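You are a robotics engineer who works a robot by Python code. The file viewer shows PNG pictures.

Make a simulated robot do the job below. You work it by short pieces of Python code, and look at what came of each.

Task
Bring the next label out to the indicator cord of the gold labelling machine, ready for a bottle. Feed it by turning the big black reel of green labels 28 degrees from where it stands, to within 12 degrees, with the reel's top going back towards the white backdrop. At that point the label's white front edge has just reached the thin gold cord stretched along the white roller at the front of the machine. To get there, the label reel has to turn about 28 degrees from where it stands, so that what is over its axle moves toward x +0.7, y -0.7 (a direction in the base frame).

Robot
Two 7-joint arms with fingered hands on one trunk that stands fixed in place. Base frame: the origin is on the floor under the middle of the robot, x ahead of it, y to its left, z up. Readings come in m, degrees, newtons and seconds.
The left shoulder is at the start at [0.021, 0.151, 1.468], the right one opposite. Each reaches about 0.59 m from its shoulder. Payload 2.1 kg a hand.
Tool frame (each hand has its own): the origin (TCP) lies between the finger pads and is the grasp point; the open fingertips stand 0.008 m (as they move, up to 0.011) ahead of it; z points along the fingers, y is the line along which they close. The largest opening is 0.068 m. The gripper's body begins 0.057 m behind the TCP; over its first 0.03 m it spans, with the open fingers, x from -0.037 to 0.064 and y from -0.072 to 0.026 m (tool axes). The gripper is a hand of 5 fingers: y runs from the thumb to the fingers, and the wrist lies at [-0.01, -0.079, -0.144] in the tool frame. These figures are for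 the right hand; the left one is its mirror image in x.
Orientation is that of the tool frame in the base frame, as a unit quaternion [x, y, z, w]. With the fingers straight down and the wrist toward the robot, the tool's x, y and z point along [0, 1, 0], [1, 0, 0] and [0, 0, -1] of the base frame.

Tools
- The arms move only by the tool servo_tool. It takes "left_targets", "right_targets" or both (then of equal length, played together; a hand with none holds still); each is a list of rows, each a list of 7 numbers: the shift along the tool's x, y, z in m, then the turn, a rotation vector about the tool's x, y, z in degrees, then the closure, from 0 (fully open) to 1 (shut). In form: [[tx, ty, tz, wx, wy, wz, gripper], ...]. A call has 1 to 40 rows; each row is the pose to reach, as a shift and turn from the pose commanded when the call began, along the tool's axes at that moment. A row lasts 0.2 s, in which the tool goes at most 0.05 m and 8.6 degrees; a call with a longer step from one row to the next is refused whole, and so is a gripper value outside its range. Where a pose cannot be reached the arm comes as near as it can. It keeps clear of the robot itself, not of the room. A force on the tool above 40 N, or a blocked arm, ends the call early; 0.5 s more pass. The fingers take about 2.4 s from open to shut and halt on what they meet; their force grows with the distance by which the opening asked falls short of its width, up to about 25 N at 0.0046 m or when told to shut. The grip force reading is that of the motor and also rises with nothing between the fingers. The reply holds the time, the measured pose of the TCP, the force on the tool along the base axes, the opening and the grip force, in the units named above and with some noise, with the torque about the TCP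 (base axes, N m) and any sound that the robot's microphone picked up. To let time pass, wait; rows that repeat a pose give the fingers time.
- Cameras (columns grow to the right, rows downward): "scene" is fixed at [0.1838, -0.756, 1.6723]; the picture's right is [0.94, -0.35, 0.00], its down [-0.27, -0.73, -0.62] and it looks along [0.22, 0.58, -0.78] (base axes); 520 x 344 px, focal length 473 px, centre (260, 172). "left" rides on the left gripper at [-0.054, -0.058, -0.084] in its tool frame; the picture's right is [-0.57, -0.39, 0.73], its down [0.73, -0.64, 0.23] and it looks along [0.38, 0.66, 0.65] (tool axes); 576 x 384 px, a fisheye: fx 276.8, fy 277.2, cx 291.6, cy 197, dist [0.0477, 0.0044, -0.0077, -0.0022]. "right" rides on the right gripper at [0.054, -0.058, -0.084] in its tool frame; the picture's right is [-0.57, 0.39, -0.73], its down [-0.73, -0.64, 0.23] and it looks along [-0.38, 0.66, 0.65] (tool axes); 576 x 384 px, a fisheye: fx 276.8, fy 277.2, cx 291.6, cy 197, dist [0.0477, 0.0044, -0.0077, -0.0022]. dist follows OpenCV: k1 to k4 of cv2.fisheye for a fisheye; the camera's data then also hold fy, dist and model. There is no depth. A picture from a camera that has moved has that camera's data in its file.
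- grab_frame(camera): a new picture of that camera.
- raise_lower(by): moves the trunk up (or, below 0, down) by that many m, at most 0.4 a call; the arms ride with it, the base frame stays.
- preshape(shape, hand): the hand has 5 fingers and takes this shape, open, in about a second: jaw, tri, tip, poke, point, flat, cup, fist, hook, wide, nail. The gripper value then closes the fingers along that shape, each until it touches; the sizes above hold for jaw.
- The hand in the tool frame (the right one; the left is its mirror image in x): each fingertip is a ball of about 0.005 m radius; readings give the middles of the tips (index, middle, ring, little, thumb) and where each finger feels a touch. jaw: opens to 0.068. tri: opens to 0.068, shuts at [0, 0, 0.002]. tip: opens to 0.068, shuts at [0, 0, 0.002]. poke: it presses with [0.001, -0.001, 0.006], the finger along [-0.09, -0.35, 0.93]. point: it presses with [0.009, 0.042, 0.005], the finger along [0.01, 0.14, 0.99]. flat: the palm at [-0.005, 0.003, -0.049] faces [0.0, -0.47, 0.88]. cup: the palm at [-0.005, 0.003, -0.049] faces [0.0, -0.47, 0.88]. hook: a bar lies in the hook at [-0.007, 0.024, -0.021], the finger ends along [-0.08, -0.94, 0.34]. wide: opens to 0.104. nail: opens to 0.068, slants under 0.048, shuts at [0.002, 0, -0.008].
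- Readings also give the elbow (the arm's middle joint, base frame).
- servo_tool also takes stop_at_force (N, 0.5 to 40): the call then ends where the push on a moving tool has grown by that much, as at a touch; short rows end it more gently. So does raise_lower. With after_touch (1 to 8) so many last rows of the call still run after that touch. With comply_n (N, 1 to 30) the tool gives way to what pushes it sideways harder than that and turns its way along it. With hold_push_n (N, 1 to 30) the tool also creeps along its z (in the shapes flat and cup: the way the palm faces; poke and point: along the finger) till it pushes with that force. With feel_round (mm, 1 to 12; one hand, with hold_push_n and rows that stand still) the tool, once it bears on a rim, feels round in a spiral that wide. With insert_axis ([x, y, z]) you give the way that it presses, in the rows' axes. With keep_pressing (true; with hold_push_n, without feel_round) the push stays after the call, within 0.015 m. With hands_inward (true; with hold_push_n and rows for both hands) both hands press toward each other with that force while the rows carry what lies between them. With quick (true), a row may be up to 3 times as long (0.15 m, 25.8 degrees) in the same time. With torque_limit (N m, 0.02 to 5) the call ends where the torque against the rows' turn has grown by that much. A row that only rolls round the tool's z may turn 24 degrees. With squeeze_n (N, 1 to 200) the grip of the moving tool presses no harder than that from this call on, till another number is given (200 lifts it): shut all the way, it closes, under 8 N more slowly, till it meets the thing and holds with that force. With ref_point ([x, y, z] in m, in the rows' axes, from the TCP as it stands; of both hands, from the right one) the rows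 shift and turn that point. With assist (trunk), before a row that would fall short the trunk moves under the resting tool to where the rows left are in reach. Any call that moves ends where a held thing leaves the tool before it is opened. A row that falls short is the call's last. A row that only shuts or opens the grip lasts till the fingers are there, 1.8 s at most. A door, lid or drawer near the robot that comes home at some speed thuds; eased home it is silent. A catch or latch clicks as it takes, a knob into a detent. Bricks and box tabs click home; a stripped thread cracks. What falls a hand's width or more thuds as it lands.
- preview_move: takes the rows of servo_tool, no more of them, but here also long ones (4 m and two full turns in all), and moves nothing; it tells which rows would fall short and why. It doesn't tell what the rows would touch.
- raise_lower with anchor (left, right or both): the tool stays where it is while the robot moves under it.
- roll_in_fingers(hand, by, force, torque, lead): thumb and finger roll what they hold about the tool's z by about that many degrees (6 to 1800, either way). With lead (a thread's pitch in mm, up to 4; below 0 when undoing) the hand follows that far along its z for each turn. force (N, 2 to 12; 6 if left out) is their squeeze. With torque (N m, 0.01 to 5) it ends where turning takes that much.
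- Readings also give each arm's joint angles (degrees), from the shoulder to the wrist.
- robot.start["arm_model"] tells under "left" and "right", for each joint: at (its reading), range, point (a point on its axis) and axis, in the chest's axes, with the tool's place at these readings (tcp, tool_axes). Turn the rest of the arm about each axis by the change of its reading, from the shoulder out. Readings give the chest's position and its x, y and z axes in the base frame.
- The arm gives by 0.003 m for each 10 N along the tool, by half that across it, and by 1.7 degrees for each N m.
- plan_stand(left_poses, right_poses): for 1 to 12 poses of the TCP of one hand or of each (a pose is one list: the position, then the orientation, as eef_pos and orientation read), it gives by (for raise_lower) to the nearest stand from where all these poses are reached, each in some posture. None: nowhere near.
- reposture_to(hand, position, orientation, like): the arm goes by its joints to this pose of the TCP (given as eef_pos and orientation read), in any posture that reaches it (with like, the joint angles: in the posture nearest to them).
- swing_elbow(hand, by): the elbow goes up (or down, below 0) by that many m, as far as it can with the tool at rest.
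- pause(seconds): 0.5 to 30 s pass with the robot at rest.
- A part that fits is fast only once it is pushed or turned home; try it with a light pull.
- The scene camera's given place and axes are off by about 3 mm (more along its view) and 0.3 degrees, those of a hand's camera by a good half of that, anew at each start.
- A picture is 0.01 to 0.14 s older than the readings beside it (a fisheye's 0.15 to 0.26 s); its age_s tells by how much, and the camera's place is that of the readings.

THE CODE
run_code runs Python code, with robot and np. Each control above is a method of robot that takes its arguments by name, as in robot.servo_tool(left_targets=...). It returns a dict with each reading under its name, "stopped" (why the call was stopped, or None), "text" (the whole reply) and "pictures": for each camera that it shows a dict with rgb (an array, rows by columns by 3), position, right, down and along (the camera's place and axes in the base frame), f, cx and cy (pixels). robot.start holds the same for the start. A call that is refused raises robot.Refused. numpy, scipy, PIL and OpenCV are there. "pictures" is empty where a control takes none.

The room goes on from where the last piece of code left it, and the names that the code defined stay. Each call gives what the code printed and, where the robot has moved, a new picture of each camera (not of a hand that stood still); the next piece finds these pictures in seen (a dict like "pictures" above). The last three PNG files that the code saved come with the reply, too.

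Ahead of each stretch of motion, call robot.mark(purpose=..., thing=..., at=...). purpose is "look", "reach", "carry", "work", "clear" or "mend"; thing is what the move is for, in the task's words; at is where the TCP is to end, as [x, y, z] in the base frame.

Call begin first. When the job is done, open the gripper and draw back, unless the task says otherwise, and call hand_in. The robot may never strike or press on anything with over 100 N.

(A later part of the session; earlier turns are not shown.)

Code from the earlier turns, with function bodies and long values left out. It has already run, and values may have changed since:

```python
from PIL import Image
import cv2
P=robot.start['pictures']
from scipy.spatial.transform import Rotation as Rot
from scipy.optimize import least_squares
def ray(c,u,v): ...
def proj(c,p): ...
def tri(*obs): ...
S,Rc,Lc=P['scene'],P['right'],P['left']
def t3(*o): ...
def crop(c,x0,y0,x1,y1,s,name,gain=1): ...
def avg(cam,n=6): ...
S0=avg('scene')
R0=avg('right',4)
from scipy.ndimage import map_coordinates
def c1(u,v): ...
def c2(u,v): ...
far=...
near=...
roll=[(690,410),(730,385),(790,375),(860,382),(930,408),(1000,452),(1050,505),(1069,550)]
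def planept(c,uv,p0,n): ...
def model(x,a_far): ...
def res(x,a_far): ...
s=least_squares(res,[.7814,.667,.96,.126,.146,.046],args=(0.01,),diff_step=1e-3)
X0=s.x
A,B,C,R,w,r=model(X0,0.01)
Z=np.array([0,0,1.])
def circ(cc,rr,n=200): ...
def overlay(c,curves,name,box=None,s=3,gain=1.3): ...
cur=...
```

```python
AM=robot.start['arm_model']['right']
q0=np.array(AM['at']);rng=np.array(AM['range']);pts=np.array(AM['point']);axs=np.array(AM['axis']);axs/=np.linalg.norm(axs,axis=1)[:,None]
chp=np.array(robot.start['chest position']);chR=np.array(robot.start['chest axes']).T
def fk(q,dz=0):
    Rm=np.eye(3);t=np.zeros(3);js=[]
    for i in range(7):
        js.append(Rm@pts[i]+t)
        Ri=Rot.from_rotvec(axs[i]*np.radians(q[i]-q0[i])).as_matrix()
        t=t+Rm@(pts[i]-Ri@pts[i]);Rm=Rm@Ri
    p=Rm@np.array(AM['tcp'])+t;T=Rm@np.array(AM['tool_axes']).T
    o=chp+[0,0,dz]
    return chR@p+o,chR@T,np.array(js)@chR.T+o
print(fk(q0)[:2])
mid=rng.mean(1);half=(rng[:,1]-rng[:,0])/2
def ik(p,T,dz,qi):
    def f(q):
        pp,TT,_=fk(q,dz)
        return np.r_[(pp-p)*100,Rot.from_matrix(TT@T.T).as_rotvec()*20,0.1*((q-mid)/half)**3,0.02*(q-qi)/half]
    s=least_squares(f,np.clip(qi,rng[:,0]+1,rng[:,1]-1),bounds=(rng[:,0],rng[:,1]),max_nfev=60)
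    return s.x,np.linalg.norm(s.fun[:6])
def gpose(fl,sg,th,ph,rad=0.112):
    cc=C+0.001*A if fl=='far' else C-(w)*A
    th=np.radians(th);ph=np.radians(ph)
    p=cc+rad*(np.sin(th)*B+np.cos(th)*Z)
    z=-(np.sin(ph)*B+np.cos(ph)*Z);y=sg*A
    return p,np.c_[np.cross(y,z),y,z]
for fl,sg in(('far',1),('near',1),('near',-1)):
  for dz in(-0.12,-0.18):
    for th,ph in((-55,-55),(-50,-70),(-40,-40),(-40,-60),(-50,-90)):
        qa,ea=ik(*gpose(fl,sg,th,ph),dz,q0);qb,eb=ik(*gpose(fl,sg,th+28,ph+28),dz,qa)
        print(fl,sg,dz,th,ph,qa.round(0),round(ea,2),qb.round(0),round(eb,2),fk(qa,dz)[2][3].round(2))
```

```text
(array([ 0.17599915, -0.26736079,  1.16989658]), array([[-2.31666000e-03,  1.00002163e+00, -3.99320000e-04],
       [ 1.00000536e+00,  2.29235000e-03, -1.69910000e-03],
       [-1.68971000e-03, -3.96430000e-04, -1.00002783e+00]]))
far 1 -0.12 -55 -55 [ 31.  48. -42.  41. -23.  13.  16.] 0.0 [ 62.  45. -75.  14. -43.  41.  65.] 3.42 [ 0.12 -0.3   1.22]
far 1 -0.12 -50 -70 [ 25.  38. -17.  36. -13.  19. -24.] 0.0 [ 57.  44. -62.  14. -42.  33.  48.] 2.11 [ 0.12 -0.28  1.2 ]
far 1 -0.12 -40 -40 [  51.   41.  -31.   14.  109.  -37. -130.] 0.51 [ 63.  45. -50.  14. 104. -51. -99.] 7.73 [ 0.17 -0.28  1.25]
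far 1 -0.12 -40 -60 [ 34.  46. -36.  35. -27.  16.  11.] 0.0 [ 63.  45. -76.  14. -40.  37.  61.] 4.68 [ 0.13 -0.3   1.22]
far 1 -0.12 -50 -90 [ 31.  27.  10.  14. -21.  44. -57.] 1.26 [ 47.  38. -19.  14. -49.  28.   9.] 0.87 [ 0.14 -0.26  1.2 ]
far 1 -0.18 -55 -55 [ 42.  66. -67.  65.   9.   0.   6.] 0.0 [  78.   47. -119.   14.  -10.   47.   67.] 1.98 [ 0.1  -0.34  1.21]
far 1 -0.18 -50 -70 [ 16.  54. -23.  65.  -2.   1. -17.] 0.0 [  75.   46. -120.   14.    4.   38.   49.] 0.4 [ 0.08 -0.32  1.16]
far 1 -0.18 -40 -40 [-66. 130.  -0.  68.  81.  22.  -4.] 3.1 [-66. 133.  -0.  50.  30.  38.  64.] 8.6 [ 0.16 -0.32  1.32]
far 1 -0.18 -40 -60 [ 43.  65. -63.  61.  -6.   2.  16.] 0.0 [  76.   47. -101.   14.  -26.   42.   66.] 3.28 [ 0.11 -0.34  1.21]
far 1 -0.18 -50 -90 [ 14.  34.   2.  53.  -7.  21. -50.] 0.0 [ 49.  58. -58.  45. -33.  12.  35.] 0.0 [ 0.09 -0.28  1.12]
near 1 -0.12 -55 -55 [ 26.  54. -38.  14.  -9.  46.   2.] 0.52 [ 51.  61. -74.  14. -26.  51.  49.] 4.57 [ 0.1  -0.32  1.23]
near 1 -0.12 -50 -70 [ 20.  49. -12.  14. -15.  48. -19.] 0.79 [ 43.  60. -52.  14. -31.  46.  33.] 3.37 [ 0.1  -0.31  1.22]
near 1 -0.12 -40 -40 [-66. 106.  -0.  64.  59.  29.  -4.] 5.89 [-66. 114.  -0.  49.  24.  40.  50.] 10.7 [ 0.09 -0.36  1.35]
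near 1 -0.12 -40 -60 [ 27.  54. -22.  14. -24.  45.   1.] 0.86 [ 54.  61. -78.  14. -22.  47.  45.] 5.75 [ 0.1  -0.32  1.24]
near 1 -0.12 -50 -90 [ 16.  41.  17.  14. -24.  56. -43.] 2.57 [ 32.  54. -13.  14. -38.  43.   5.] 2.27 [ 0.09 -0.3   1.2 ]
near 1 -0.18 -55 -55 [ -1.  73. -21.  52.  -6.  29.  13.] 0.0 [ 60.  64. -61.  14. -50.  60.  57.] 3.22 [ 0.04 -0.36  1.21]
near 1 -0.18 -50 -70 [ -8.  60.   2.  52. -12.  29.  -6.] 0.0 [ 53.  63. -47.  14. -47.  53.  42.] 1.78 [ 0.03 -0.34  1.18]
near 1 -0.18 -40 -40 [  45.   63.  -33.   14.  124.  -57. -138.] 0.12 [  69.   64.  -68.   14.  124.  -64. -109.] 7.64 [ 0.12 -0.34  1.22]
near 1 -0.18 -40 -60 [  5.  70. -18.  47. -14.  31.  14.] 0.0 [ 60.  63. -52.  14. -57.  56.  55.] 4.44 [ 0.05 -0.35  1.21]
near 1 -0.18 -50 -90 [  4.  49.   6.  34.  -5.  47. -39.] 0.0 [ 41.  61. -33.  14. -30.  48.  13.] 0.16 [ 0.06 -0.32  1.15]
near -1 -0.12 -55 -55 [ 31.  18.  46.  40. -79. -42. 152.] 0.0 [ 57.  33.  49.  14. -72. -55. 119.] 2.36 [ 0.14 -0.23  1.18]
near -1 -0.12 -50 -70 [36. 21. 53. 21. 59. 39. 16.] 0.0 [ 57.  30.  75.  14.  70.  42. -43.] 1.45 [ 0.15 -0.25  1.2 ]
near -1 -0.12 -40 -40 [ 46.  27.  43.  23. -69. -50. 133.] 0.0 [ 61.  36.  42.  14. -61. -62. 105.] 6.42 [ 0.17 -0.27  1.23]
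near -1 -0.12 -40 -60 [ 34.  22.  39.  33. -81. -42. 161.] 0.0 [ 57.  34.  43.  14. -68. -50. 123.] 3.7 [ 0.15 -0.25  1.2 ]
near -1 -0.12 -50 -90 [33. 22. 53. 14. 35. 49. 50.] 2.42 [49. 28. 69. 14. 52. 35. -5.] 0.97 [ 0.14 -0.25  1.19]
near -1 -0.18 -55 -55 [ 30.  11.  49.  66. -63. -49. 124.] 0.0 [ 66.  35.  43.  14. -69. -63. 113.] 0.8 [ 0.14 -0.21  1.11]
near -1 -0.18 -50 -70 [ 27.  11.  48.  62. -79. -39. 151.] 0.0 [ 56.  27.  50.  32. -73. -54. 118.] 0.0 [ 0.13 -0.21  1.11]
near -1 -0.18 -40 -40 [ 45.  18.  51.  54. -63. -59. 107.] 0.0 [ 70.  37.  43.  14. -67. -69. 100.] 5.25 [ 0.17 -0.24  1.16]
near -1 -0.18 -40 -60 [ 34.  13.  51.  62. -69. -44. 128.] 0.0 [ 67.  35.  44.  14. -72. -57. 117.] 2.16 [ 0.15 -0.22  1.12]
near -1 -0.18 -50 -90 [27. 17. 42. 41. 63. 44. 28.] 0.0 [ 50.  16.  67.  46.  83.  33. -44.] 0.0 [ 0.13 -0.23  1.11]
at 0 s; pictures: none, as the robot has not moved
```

```python
def abz(p): p=np.array(p); return np.array([p@A,p@B,p[2]]).round(3)
for n,o in dict(wire=((S,625,466),(Rc,331,320),(Lc,1316,466)),slot=((S,632,742),(Rc,706,826)),barend=((S,948,503),(Rc,893,405)),bolt=((S,550,712),(Rc,550,826)),knob=((S,679,485),(Rc,526,378))).items():
    p,e=t3(*o);print(n,p,abz(p),e)
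qs=np.array([30,55,-45,60,0,0,0.])
for dz in(-0.18,-0.21,-0.24):
    for th,ph in((-62,-62),(-60,-66),(-58,-62),(-55,-65),(-65,-60)):
        qa,ea=ik(*gpose('far',1,th,ph),dz,qs);qb,eb=ik(*gpose('far',1,th+28,ph+28),dz,qa)
        p,T=gpose('far',1,th,ph)
        print(dz,th,ph,qa.round(0),round(ea,2),qb.round(0),round(eb,2),'cam',abz(p+T@[.054,-.058,-.084]),'wrist',abz(p+T@[-.01,-.079,-.144]))
def pl(p,T): return [float(x) for x in np.r_[p,Rot.from_matrix(T).as_quat()]]
print(robot.plan_stand(right_poses=[pl(*gpose('far',1,-60+d,-64+d)) for d in (0,14,30)])['text'])
```

```text
wire [ 0.3067 -0.1065  0.9059] [0.143 0.292 0.906] [0.0012, 0.0013, 0.0017]
slot [ 0.2427 -0.3628  0.9799] [-0.083  0.428  0.98 ] [0.0004, 0.0004]
barend [ 0.4565 -0.3016  1.0197] [0.112 0.536 1.02 ] [0.0045, 0.0045]
bolt [ 0.2057 -0.3171  0.9615] [-0.077  0.37   0.962] [0.0004, 0.0004]
knob [ 0.3257 -0.1875  0.9691] [0.099 0.362 0.969] [0.0001, 0.0001]
-0.18 -62 -62 [ 20.  58. -35.  67.  -3.  -1.  -3.] 0.0 [ 71.  47. -89.  15. -34.  44.  64.] 0.06 cam [-0.047  0.469  1.007] wrist [-0.068  0.446  1.092]
-0.18 -60 -66 [ 15.  55. -26.  67.  -7.  -0.  -7.] 0.0 [ 63.  53. -68.  29. -55.  38.  70.] 0.0 cam [-0.047  0.471  1.004] wrist [-0.068  0.443  1.086]
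-0.18 -58 -62 [ 22.  60. -38.  67.  -2.  -1.  -2.] 0.0 [  74.   47. -107.   14.  -16.   43.   61.] 0.51 cam [-0.047  0.473  1.014] wrist [-0.068  0.45   1.098]
-0.18 -55 -65 [ 19.  58. -32.  67.  -5.  -1.  -4.] 0.0 [  75.   47. -112.   14.  -10.   41.   57.] 0.44 cam [-0.047  0.476  1.013] wrist [-0.068  0.449  1.097]
-0.18 -65 -60 [ 21.  59. -39.  66.  -1.  -1.  -1.] 0.0 [ 70.  48. -86.  15. -38.  46.  66.] 0.05 cam [-0.047  0.466  1.005] wrist [-0.068  0.446  1.091]
-0.21 -62 -62 [ 22.  66. -40.  75.   1.  -6.  -0.] 0.0 [ 63.  55. -53.  33. 104. -47. -97.] 0.0 cam [-0.047  0.469  1.007] wrist [-0.068  0.446  1.092]
-0.21 -60 -66 [ 16.  63. -30.  75.  -8.  -6.   1.] 0.0 [ 63.  58. -61.  40. 111. -40. -97.] 0.0 cam [-0.047  0.471  1.004] wrist [-0.068  0.443  1.086]
-0.21 -58 -62 [ 25.  67. -42.  75.   5.  -6.  -2.] 0.0 [  67.   47.  -35.   19.   89.  -54. -106.] 0.01 cam [-0.047  0.473  1.014] wrist [-0.068  0.45   1.098]
-0.21 -55 -65 [ 21.  65. -37.  75.  -2.  -6.  -0.] 0.0 [  65.   48.  -36.   23.   91.  -51. -105.] 0.0 cam [-0.047  0.476  1.013] wrist [-0.068  0.449  1.097]
-0.21 -65 -60 [ 24.  67. -43.  75.   5.  -6.  -2.] 0.0 [ 62.  54. -49.  34. 101. -49. -95.] 0.0 cam [-0.047  0.466  1.005] wrist [-0.068  0.446  1.091]
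-0.24 -62 -62 [ 26.  72. -43.  82.  12.  -9.  -5.] 0.0 [ 60.  55. -35.  40.  87. -55. -90.] 0.0 cam [-0.047  0.469  1.007] wrist [-0.068  0.446  1.092]
-0.24 -60 -66 [ 20.  70. -36.  82.  -2. -10.   3.] 0.0 [ 64.  61. -55.  45. 101. -45. -89.] 0.0 cam [-0.047  0.471  1.004] wrist [-0.068  0.443  1.086]
-0.24 -58 -62 [ 28.  73. -45.  81.  18.  -9. -10.] 0.0 [ 65.  51. -32.  31.  83. -58. -95.] 0.0 cam [-0.047  0.473  1.014] wrist [-0.068  0.45   1.098]
-0.24 -55 -65 [ 25.  72. -41.  81.   8.  -9.  -4.] 0.0 [ 66.  53. -42.  33.  91. -52. -96.] 0.0 cam [-0.047  0.476  1.013] wrist [-0.068  0.449  1.097]
-0.24 -65 -60 [ 27.  72. -45.  81.  18.  -9.  -9.] 0.0 [ 62.  56. -41.  40.  91. -55. -88.] 0.0 cam [-0.047  0.466  1.005] wrist [-0.068  0.446  1.091]
by: None
at 0 s; pictures: scene
```

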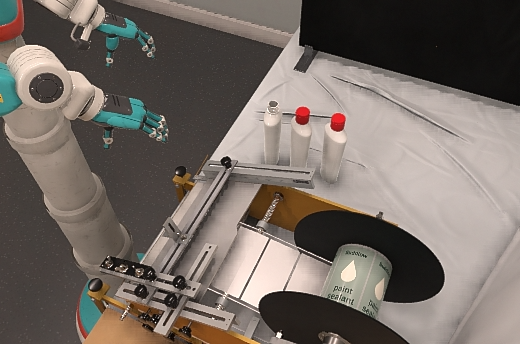

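```python
def ps(poses):
    r=robot.plan_stand(right_poses=[pl(*p) for p in poses]); return r['text'].replace('\n',' | ')
for fl,sg in(('far',1),('near',1),('near',-1),('far',-1)):
    for th,ph in((-60,-64),(-46,-50),(-32,-36),(-60,-85),(-32,-57),(-50,-100),(-22,-72)):
        print(fl,sg,th,ph,ps([gpose(fl,sg,th,ph)]))
```

```text
far 1 -60 -64 by: -0.3
far 1 -46 -50 by: -0.3
far 1 -32 -36 by: -0.3
far 1 -60 -85 by: -0.3
far 1 -32 -57 by: -0.3
far 1 -50 -100 by: -0.3
far 1 -22 -72 by: -0.4
near 1 -60 -64 by: -0.4
near 1 -46 -50 by: -0.3
near 1 -32 -36 by: None
near 1 -60 -85 by: -0.4
near 1 -32 -57 by: -0.3
near 1 -50 -100 by: -0.4
near 1 -22 -72 by: -0.3
near -1 -60 -64 by: -0.3
near -1 -46 -50 by: -0.4
near -1 -32 -36 by: -0.3
near -1 -60 -85 by: -0.3
near -1 -32 -57 by: -0.4
near -1 -50 -100 by: -0.4
near -1 -22 -72 by: -0.4
far -1 -60 -64 by: -0.4
far -1 -46 -50 by: -0.4
far -1 -32 -36 by: None
far -1 -60 -85 by: -0.4
far -1 -32 -57 by: -0.4
far -1 -50 -100 by: -0.5
far -1 -22 -72 by: -0.4
at 0 s; pictures: scene
```

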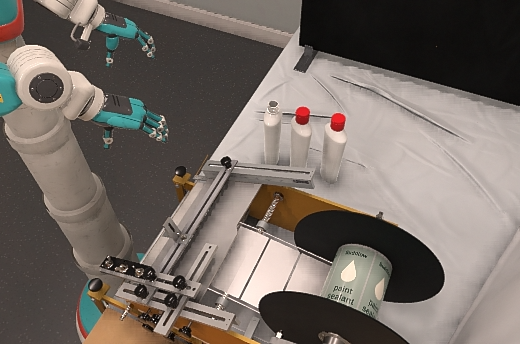

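```python
def up(pose,h): return pose[0]+[0,0,h],pose[1]
for h in (0.05,0.1,0.15,0.2,0.25,0.3):
    print(h,[ps([up(gpose('far',1,th,ph),h)]) for th,ph in((-60,-64),(-32,-36),(-55,-75),(-27,-47))])
cur_p=np.array(robot.start['right_eef_pos']);cur_T=Rot.from_quat(robot.start['right_orientation']).as_matrix()
def row(p,T,g,p0=None,T0=None):
    p0=cur_p if p0 is None else p0;T0=cur_T if T0 is None else T0
    return [float(x) for x in np.r_[T0.T@(p-p0),Rot.from_matrix(T0.T@T).as_rotvec(degrees=True),g]]
for h in(0.2,0.25):
    r_=robot.preview_move(right_targets=[row(*up(gpose('far',1,-58+d,-68+d),h),0) for d in (0,7,14,21,28)]);print(r_['text'])
```

```text
0.05 ['by: -0.3', 'by: None', 'by: -0.3', 'by: -0.3']
0.1 ['by: -0.2', 'by: None', 'by: -0.2', 'by: -0.2']
0.15 ['by: -0.2', 'by: None', 'by: -0.2', 'by: -0.1']
0.2 ['by: -0.1', 'by: None', 'by: -0.1', 'by: -0.1']
0.25 ['by: -0.1', 'by: None', 'by: -0.1', 'by: 0.0']
0.3 ['by: 0.0', 'by: None', 'by: 0.0', 'by: 0.0']
every row is in reach
right fingertips at the last pose, as now bent (base frame): [[0.463, -0.397, 1.255], [0.47, -0.403, 1.262], [0.474, -0.408, 1.271], [0.473, -0.409, 1.287], [0.41, -0.453, 1.259]]
every row is in reach
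right fingertips at the last pose, as now bent (base frame): [[0.463, -0.397, 1.305], [0.47, -0.403, 1.312], [0.474, -0.408, 1.321], [0.473, -0.409, 1.337], [0.41, -0.453, 1.309]]
at 0 s; pictures: scene
```

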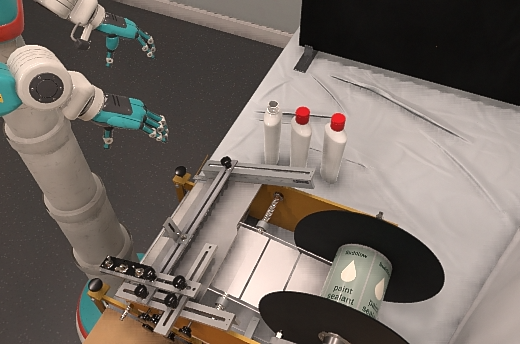

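```python
TH,PH,RAD=-53,-68,0.110
for h in(0.19,0.22):
    print(robot.preview_move(right_targets=[row(*up(gpose('far',1,TH+d,PH+d,RAD),h),0) for d in (0,7,14,21,28,33)])['text'][:300])
from scipy.spatial.transform import Slerp
def ease(n):
    t=np.arange(1,n+1)/n; return t*t*(3-2*t)
pg,Tg=gpose('far',1,TH,PH,RAD)
pm=0.011*A+0.495*B+1.12*Z
sl=Slerp([0,1],Rot.from_matrix([cur_T,Tg]))
print(np.degrees(Rot.from_matrix(cur_T.T@Tg).magnitude()),pm,pg)
path1=[(cur_p+(pm-cur_p)*s,sl(s).as_matrix(),0.3*s) for s in ease(15)]
rows1=[row(*p) for p in path1]
print(robot.preview_move(right_targets=rows1)['text'])
q=q0
for p,T,g in path1[1::2]+path1[-1:]:
    q,e=ik(p,T,0,q);print(q.round(0),round(e,2),abz(p+T@[.054,-.058,-.084]))
def unwrap(c,ths=np.arange(-100,70,0.25),aa=np.arange(0.0,0.11,0.0002)):
    t=np.radians(ths)
    pts_=C[None,None]-aa[:,None,None]*A+r*(np.sin(t)[None,:,None]*B+np.cos(t)[None,:,None]*Z)
    uv=proj(c,pts_.reshape(-1,3)).reshape(len(aa),len(ths),2).astype(np.float32)
    return cv2.remap(c['rgb'],uv[...,0],uv[...,1],cv2.INTER_CUBIC)
Image.fromarray(np.hstack([unwrap(S0),unwrap(R0)])).save('u0.png')
```

```text
right hand would fall short: row 6 (row 6: the arm is stretched; short by 0.011 m and 5.0 degrees; no clear posture reaches the last pose from here; with assist the robot looks for a place from which the rows are in reach)
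right fingertips at the last pose, as now bent (base frame): [[0.475, -0.41, 
right hand would fall short: row 6 (row 6: the arm is stretched; short by 0.007 m and 3.0 degrees; no clear posture reaches the last pose from here; with assist the robot looks for a place from which the rows are in reach)
right fingertips at the last pose, as now bent (base frame): [[0.475, -0.41, 
79.82814184120288 [ 0.35642866 -0.34366351  1.12      ] [ 0.41573142 -0.40344105  1.028867  ]
every row is in reach
right fingertips at the last pose, as now bent (base frame): [[0.382, -0.317, 1.115], [0.387, -0.319, 1.125], [0.388, -0.32, 1.137], [0.381, -0.317, 1.15], [0.328, -0.371, 1.12]]
[-37.  12.  34. 132.  38. -66. -20.] 0.0 [-0.065  0.24   1.247]
[-33.  13.  30. 128.  33. -60. -27.] 0.0 [-0.059  0.253  1.229]
[-29.  16.  24. 121.  27. -49. -35.] 0.0 [-0.052  0.274  1.201]
[-24.  21.  18. 110.  22. -34. -43.] 0.0 [-0.049  0.304  1.169]
[-18.  28.   8.  96.  14. -18. -42.] 0.0 [-0.047  0.34   1.139]
[-10.  31.   1.  81.   2.  -4. -39.] 0.0 [-0.047  0.373  1.116]
[ -4.  31.  -2.  71.  -0.   5. -43.] 0.0 [-0.047  0.394  1.103]
[ -3.  31.  -2.  69.   1.   6. -44.] 0.0 [-0.047  0.397  1.101]
at 0 s; pictures: scene, u0.png
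```

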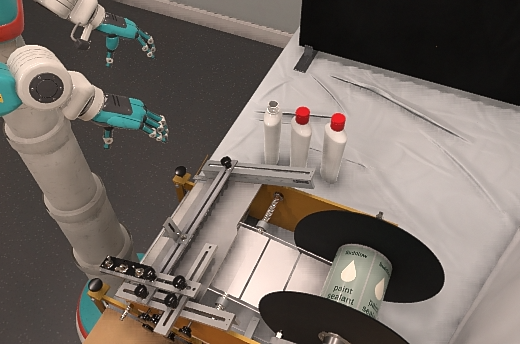

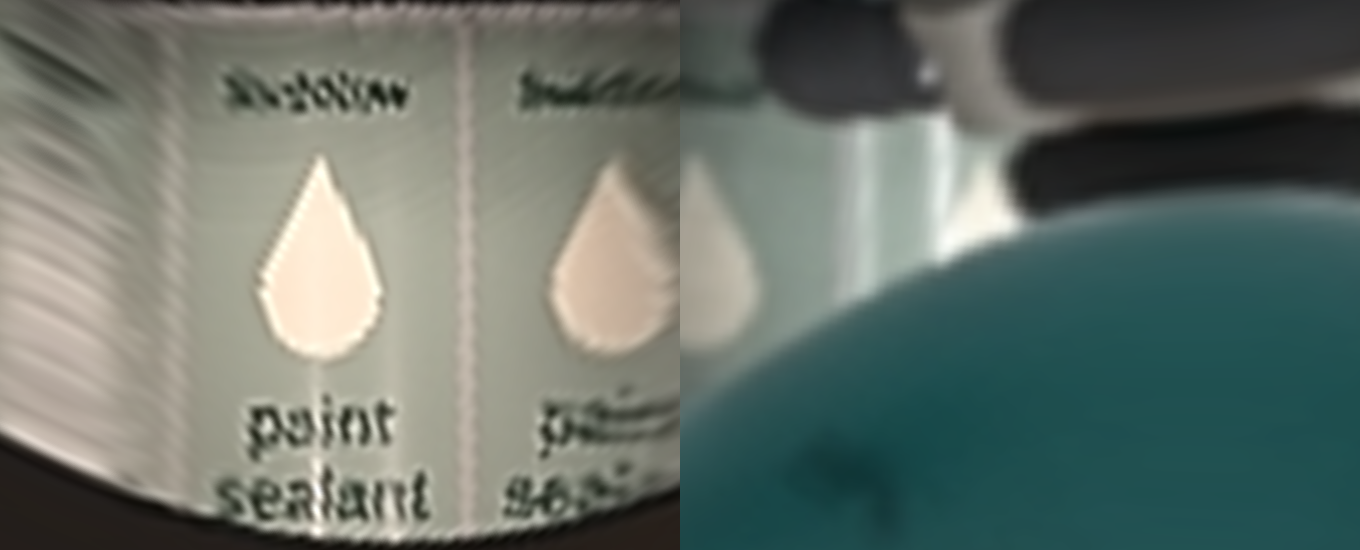

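```python
TH,PH,RAD=-42,-79,0.108
for h in(0.19,0.22):
    print(robot.preview_move(right_targets=[row(*up(gpose('far',1,TH+d,PH+d,RAD),h),0) for d in (0,7,14,21,28,31,34)])['text'][:200])
q=qs
for d in range(0,33,4):
    p,T=gpose('far',1,TH+d,PH+d,RAD);q,e=ik(p,T,-0.22,q);print(d,q.round(0),round(e,2),abz(p+T@[.064,-.075,-.10]),abz(fk(q,-.22)[2][3]),abz(fk(q,-.22)[2][5]))
pg,Tg=gpose('far',1,TH,PH,RAD)
sl=Slerp([0,1],Rot.from_matrix([cur_T,Tg]))
pm=0.011*A+0.51*B+1.11*Z
path1=[(cur_p+(pm-cur_p)*s,sl(s).as_matrix(),0.3*s) for s in ease(17)]
rows1=[row(*p) for p in path1]
print(np.degrees(Rot.from_matrix(cur_T.T@Tg).magnitude()),robot.preview_move(right_targets=rows1)['text'])
```

```text
right hand would fall short: row 5, 6, 7 (row 5: the arm is stretched; short by 0.003 m and 1.0 degrees; no clear posture reaches the last pose from here; with assist the robot looks for a place from 
right hand would fall short: row 6, 7 (row 6: the arm is stretched; short by 0.005 m and 2.0 degrees; no clear posture reaches the last pose from here; with assist the robot looks for a place from whi
0 [ 15.  54. -15.  70. -13.   0. -14.] 0.0 [-0.064  0.484  0.999] [-0.171  0.286  1.125] [-0.068  0.456  1.08 ]
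4 [ 21.  60. -26.  69.  -7.  -1.  -9.] 0.0 [-0.064  0.487  1.012] [-0.174  0.299  1.145] [-0.068  0.464  1.095]
8 [ 32.  65. -42.  67.   1.  -1.  -5.] 0.0 [-0.064  0.491  1.024] [-0.173  0.31   1.167] [-0.068  0.474  1.108]
12 [ 49.  68. -64.  64.   1.   1.   6.] 0.0 [-0.064  0.496  1.036] [-0.168  0.32   1.188] [-0.068  0.485  1.122]
16 [ 56.  67. -70.  59. -50.   6.  61.] 0.0 [-0.064  0.502  1.048] [-0.159  0.325  1.195] [-0.068  0.496  1.134]
20 [ 56.  64. -63.  52. -62.  15.  70.] 0.0 [-0.064  0.508  1.059] [-0.149  0.328  1.192] [-0.068  0.508  1.145]
24 [ 59.  59. -59.  43. -64.  25.  69.] 0.0 [-0.064  0.515  1.07 ] [-0.131  0.332  1.192] [-0.068  0.522  1.156]
28 [ 67.  51. -57.  25. -63.  35.  61.] 0.0 [-0.064  0.523  1.081] [-0.099  0.337  1.199] [-0.068  0.535  1.166]
32 [ 72.  47. -61.  14. -61.  40.  58.] 0.93 [-0.064  0.532  1.09 ] [-0.079  0.339  1.21 ] [-0.067  0.539  1.174]
88.89533479527147 every row is in reach
right fingertips at the last pose, as now bent (base frame): [[0.394, -0.328, 1.106], [0.396, -0.329, 1.116], [0.396, -0.329, 1.128], [0.388, -0.323, 1.14], [0.339, -0.382, 1.11]]
at 0 s; pictures: scene
```

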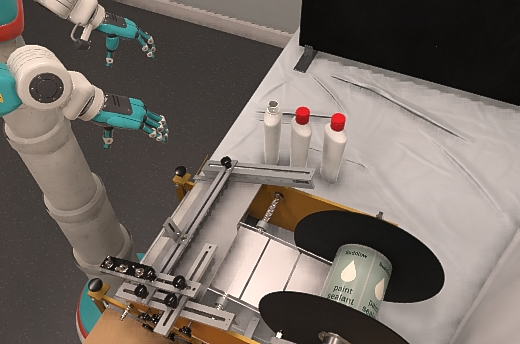

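```python
TH,PH,RAD=-47,-79,0.110
pg,Tg=gpose('far',1,TH,PH,RAD)
robot.mark(purpose='reach',thing='big black reel of green labels',at=[float(x) for x in pg])
r1=robot.servo_tool(right_targets=rows1);print(r1['text'])
if not r1['stopped']:
    r2=robot.raise_lower(by=-0.235,anchor='right');print(r2['text'])
```

```text
t: 4.5
left_eef_pos: [0.2054, -0.0317, 1.1222]
left_orientation: [0.707, 0.707, 0.001, -0.001]
left_contact_force: [-0.8, 0.4, 0.5]
left_ft_torque: [0.01, -0.02, -0.01]
left_grip_width: 0.0676
left_gripper_force: 0.0
left_shape: jaw
left_fingertips: [[-0.0035, 0.0379, 0.0023], [0.007, 0.0394, 0.002], [0.0184, 0.0387, -0.0008], [0.0285, 0.0368, -0.013], [0.0, -0.0387, 0.0009]]
left_joint angles: [2.4, 9.2, -64.8, 109.5, -27.5, -86.0, 63.8]
left_elbow: [0.0402, 0.1616, 1.2493]
right_eef_pos: [0.3652, -0.3532, 1.1104]
right_orientation: [0.296, 0.712, -0.244, 0.588]
right_contact_force: [0.0, 0.3, 0.8]
right_ft_torque: [0.0, -0.04, 0.03]
right_grip_width: 0.0475
right_gripper_force: 0.0
right_shape: jaw
right_fingertips: [[0.0038, 0.0296, 0.0033], [-0.0063, 0.0289, 0.0033], [-0.0183, 0.0288, 0.0], [-0.0287, 0.0292, -0.009], [-0.0001, -0.0293, 0.0016]]
right_joint angles: [6.9, 14.9, 24.0, 49.6, -42.7, 29.6, -36.2]
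right_elbow: [0.0664, -0.2154, 1.2643]
right joints allow a turn about the tool's z of: [20.0, -20.0]
trunk travel left (down, up): [-0.707, 0.197]
chest position: [0.0048, -0.0021, 1.4681]
chest axes: [[1.0, 0.0, -0.0059], [0.0, 1.0, 0.0014], [0.0059, -0.0014, 1.0]]
t: 8.4
left_eef_pos: [0.2056, -0.0318, 0.887]
left_orientation: [0.707, 0.707, 0.001, -0.001]
left_contact_force: [-1.2, 0.2, 0.0]
left_ft_torque: [-0.01, -0.02, 0.02]
left_grip_width: 0.0676
left_gripper_force: 0.1
left_shape: jaw
left_fingertips: [[-0.0035, 0.0379, 0.0023], [0.007, 0.0394, 0.002], [0.0184, 0.0387, -0.0008], [0.0285, 0.0368, -0.013], [0.0, -0.0387, 0.0009]]
left_joint angles: [2.8, 9.6, -65.1, 110.9, -28.9, -86.3, 63.8]
left_elbow: [0.0408, 0.1657, 1.0126]
right_eef_pos: [0.3652, -0.3536, 1.1105]
right_orientation: [0.296, 0.712, -0.244, 0.588]
right_contact_force: [-0.5, -0.6, -0.2]
right_ft_torque: [0.03, 0.0, 0.0]
right_grip_width: 0.0475
right_gripper_force: 0.0
right_shape: jaw
right_fingertips: [[0.0038, 0.0296, 0.0033], [-0.0063, 0.0289, 0.0033], [-0.0183, 0.0288, 0.0], [-0.0287, 0.0292, -0.009], [-0.0001, -0.0293, 0.0016]]
right_joint angles: [-34.2, 71.7, 24.2, 120.6, -9.0, -29.7, -0.7]
right_elbow: [0.0134, -0.3585, 1.1733]
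trunk travel left (down, up): [-0.472, 0.432]
chest position: [0.0108, -0.0028, 1.2338]
chest axes: [[0.9991, 0.0001, -0.0418], [0.0, 1.0, 0.0021], [0.0418, -0.0021, 0.9991]]
at 8 s; pictures: scene, right, left
```

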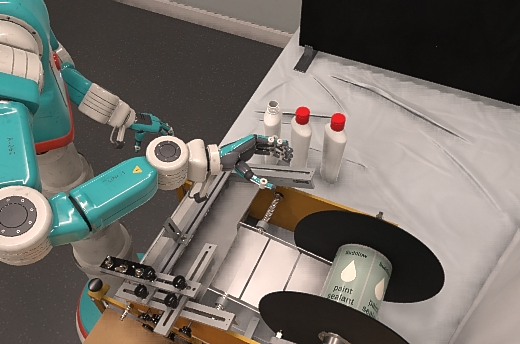

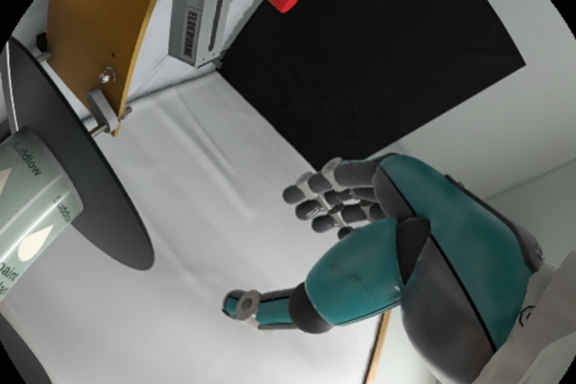

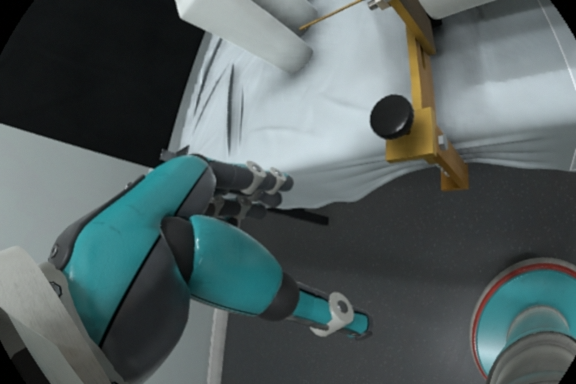

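```python
R1=avg('right',3)
overlay(R1,[(circ(C,R,300),(255,0,0)),(circ(C-w*A,R,300),(255,0,0)),(circ(C,r,100),(255,0,0))],'o1.png',(0,0,260,384),4,1.5)
```

```text
at 8 s; pictures: o1.png
```

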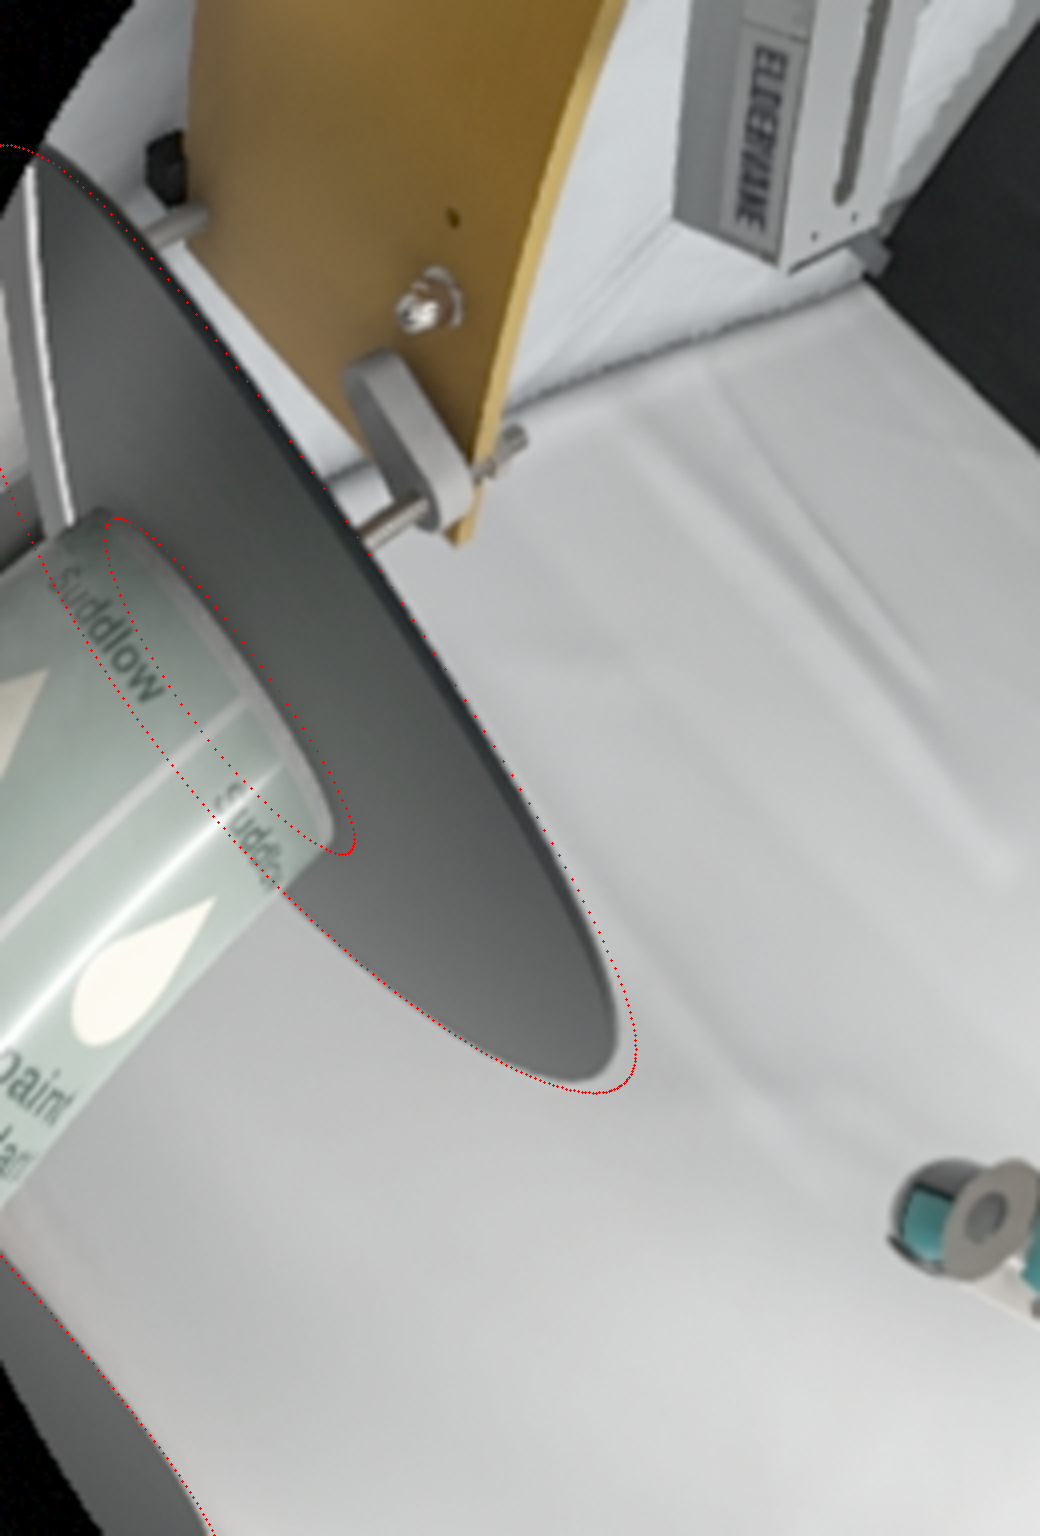

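```python
def c4(u,v): return((u+.5)/4-.5,(v+.5)/4-.5)
h_far=[(60,152),(140,230),(220,325),(300,445),(390,585),(470,705),(540,830),(590,935),(617,1020),(605,1068),(570,1082),(500,1062),(420,1012),(340,948)]
h_near=[(5,1262),(100,1372),(170,1465),(210,1530)]
h_roll=[(100,508),(130,527),(180,578),(230,645),(280,722),(320,790),(334,830)]
def snap(c,uv,hull):
    g=cv2.GaussianBlur(c['rgb'].astype(np.float32).mean(2),(0,0),0.6)
    H=hull.reshape(-1,2);i=np.argmin(np.linalg.norm(H-uv,axis=1));t=H[(i+2)%len(H)]-H[i-2];n=np.array([t[1],-t[0]]);n/=np.linalg.norm(n)
    s=np.linspace(-2,2,81);v=map_coordinates(g,[uv[1]+s*n[1],uv[0]+s*n[0]],order=3);k=np.argmax(abs(np.gradient(v)))
    return np.array(uv)+s[k]*n
def geom(x):
    yaw,a,b,z,R_,w_,r_=x[:7];t=0.003
    A_=np.array([np.cos(yaw),np.sin(yaw),0]);B_=np.array([np.sin(yaw),-np.cos(yaw),0]);C_=np.array([a,b,z])
    th=np.linspace(0,2*np.pi,720);U=np.outer(np.sin(th),B_)+np.outer(np.cos(th),Z)
    return A_,B_,C_,dict(far=np.r_[C_+R_*U,C_+t*A_+R_*U],near=np.r_[C_-w_*A_+R_*U,C_-(w_+t)*A_+R_*U],roll=C_+r_*U)
def pert(c,d):
    c=dict(c);Q=Rot.from_rotvec(d[3:]).as_matrix();c['position']=c['position']+d[:3]
    for k in('right','down','along'):c[k]=Q@c[k]
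    return c
def hull(c,p): return cv2.convexHull(proj(c,p).astype(np.float32))
x0=np.r_[X0[0],C,R,w,r,np.zeros(12)]
G=geom(x0)[3]
obs=[(0,k,[snap(S0,c1(*p),hull(S0,G[k])) for p in L]) for k,L in(('far',far),('near',near),('roll',roll))]+[(1,k,[snap(R1,c4(*p),hull(R1,G[k])) for p in L]) for k,L in(('far',h_far),('near',h_near),('roll',h_roll))]
sig=np.r_[[.003]*3,[.005]*3,[.0018]*3,[.003]*3]
def rs(y):
    x=x0+(y-1)*0.01
    G=geom(x)[3];cs=[pert(S0,x[7:13]),pert(R1,x[13:19])];o=[]
    for ci,k,L in obs:
        H=hull(cs[ci],G[k]);o+=[cv2.pointPolygonTest(H,(float(p[0]),float(p[1])),True)/0.5 for p in L]
    return np.r_[o,x[7:]/sig]
s=least_squares(rs,np.ones(19),diff_step=5e-3,loss='soft_l1');x=x0+(s.x-1)*.01
print(np.degrees(x[0]),x.round(4),np.std(s.fun))
A,B,C,_=geom(x);R,w,r=x[4:7];dS=x[7:13];dH=x[13:19]
def gp(d,rad=None,back=0):
    p,T=gpose('far',1,TH+d,PH+d,RAD if rad is None else rad);return p+0.0005*A-back*T[:,2],T
cur_p,cur_T=path1[-1][:2]
print(gp(0)[0],robot.preview_move(right_targets=[row(*gp(d),0.3) for d in (0,7,14,21,28,31,34)])['text'][:300])
overlay(pert(R1,dH),[(circ(C,R,300),(255,0,0)),(circ(C-w*A,R,300),(255,0,0)),(circ(C,r,100),(255,0,0))],'o1.png',(0,0,260,384),3,1.5)
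```

```text
44.93267671563026 [ 7.842e-01  4.764e-01 -4.682e-01  9.565e-01  1.269e-01  1.441e-01
  4.620e-02  7.000e-04  3.000e-04  3.000e-04 -4.900e-03  3.500e-03
 -5.000e-04 -3.000e-04 -1.000e-04 -1.000e-04  6.000e-04 -4.000e-04
 -1.000e-04] 0.9605012569312659
[ 0.42068704 -0.41021898  1.03152138] every row is in reach
right fingertips at the last pose, as now bent (base frame): [[0.477, -0.429, 1.059], [0.483, -0.434, 1.067], [0.487, -0.438, 1.077], [0.488, -0.438, 1.09], [0.438, -0.471, 1.063]]
at 8 s; pictures: scene, o1.png
```

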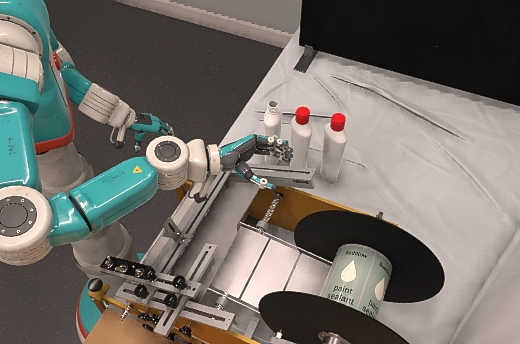

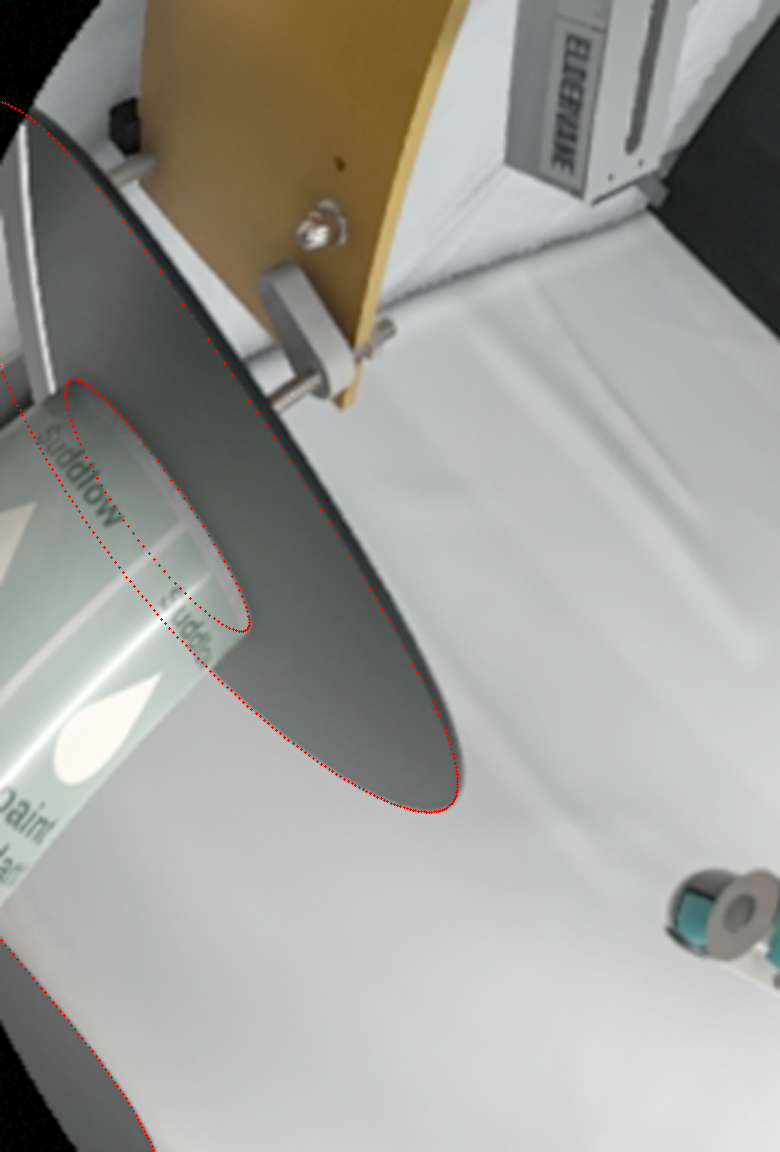

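```python
TH=-46
pg,Tg=gp(0)
sl=Slerp([0,1],Rot.from_matrix([cur_T,Tg]))
path2=[(cur_p+(pg-cur_p)*[s,s,s**1.6],sl(s).as_matrix(),0.3+0.3*s) for s in ease(9)]
robot.mark(purpose='reach',thing='big black reel of green labels',at=[float(x) for x in pg])
r3=robot.servo_tool(right_targets=[row(*p) for p in path2]);print('\n'.join(l for l in r3['text'].split('\n') if not l.startswith('left')))
cur_p,cur_T=pg,Tg
R2=avg('right',2);S2=avg('scene',3)
overlay(R2,[(circ(C,R,500),(255,0,0)),(circ(C+.003*A,R,500),(0,255,0)),(circ(C,r,100),(255,0,0))],'o1.png',None,3,1.5)
crop(S2,150,130,460,344,5,'c1.png',1.4)
```

```text
t: 10.6
right_eef_pos: [0.4186, -0.4103, 1.0329]
right_orientation: [0.296, 0.712, -0.244, 0.588]
right_contact_force: [-0.1, 1.0, 0.8]
right_ft_torque: [-0.02, -0.01, 0.01]
right_grip_width: 0.0281
right_gripper_force: 0.0
right_shape: jaw
right_fingertips: [[0.004, 0.0182, 0.0027], [-0.0069, 0.0188, 0.0023], [-0.0175, 0.018, -0.0005], [-0.0285, 0.0198, -0.0087], [-0.0001, -0.0179, 0.0024]]
right_joint angles: [7.9, 56.8, -9.5, 79.4, -23.4, -3.8, -1.7]
right_elbow: [0.0642, -0.3288, 1.1119]
right joints allow a turn about the tool's z of: [260.0, -10.0]
trunk travel left (down, up): [-0.472, 0.432]
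chest position: [0.0113, -0.0028, 1.234]
chest axes: [[0.9991, 0.0001, -0.0421], [0.0, 1.0, 0.0021], [0.0421, -0.0021, 0.9991]]
at 11 s; pictures: scene, right, o1.png, c1.png
```

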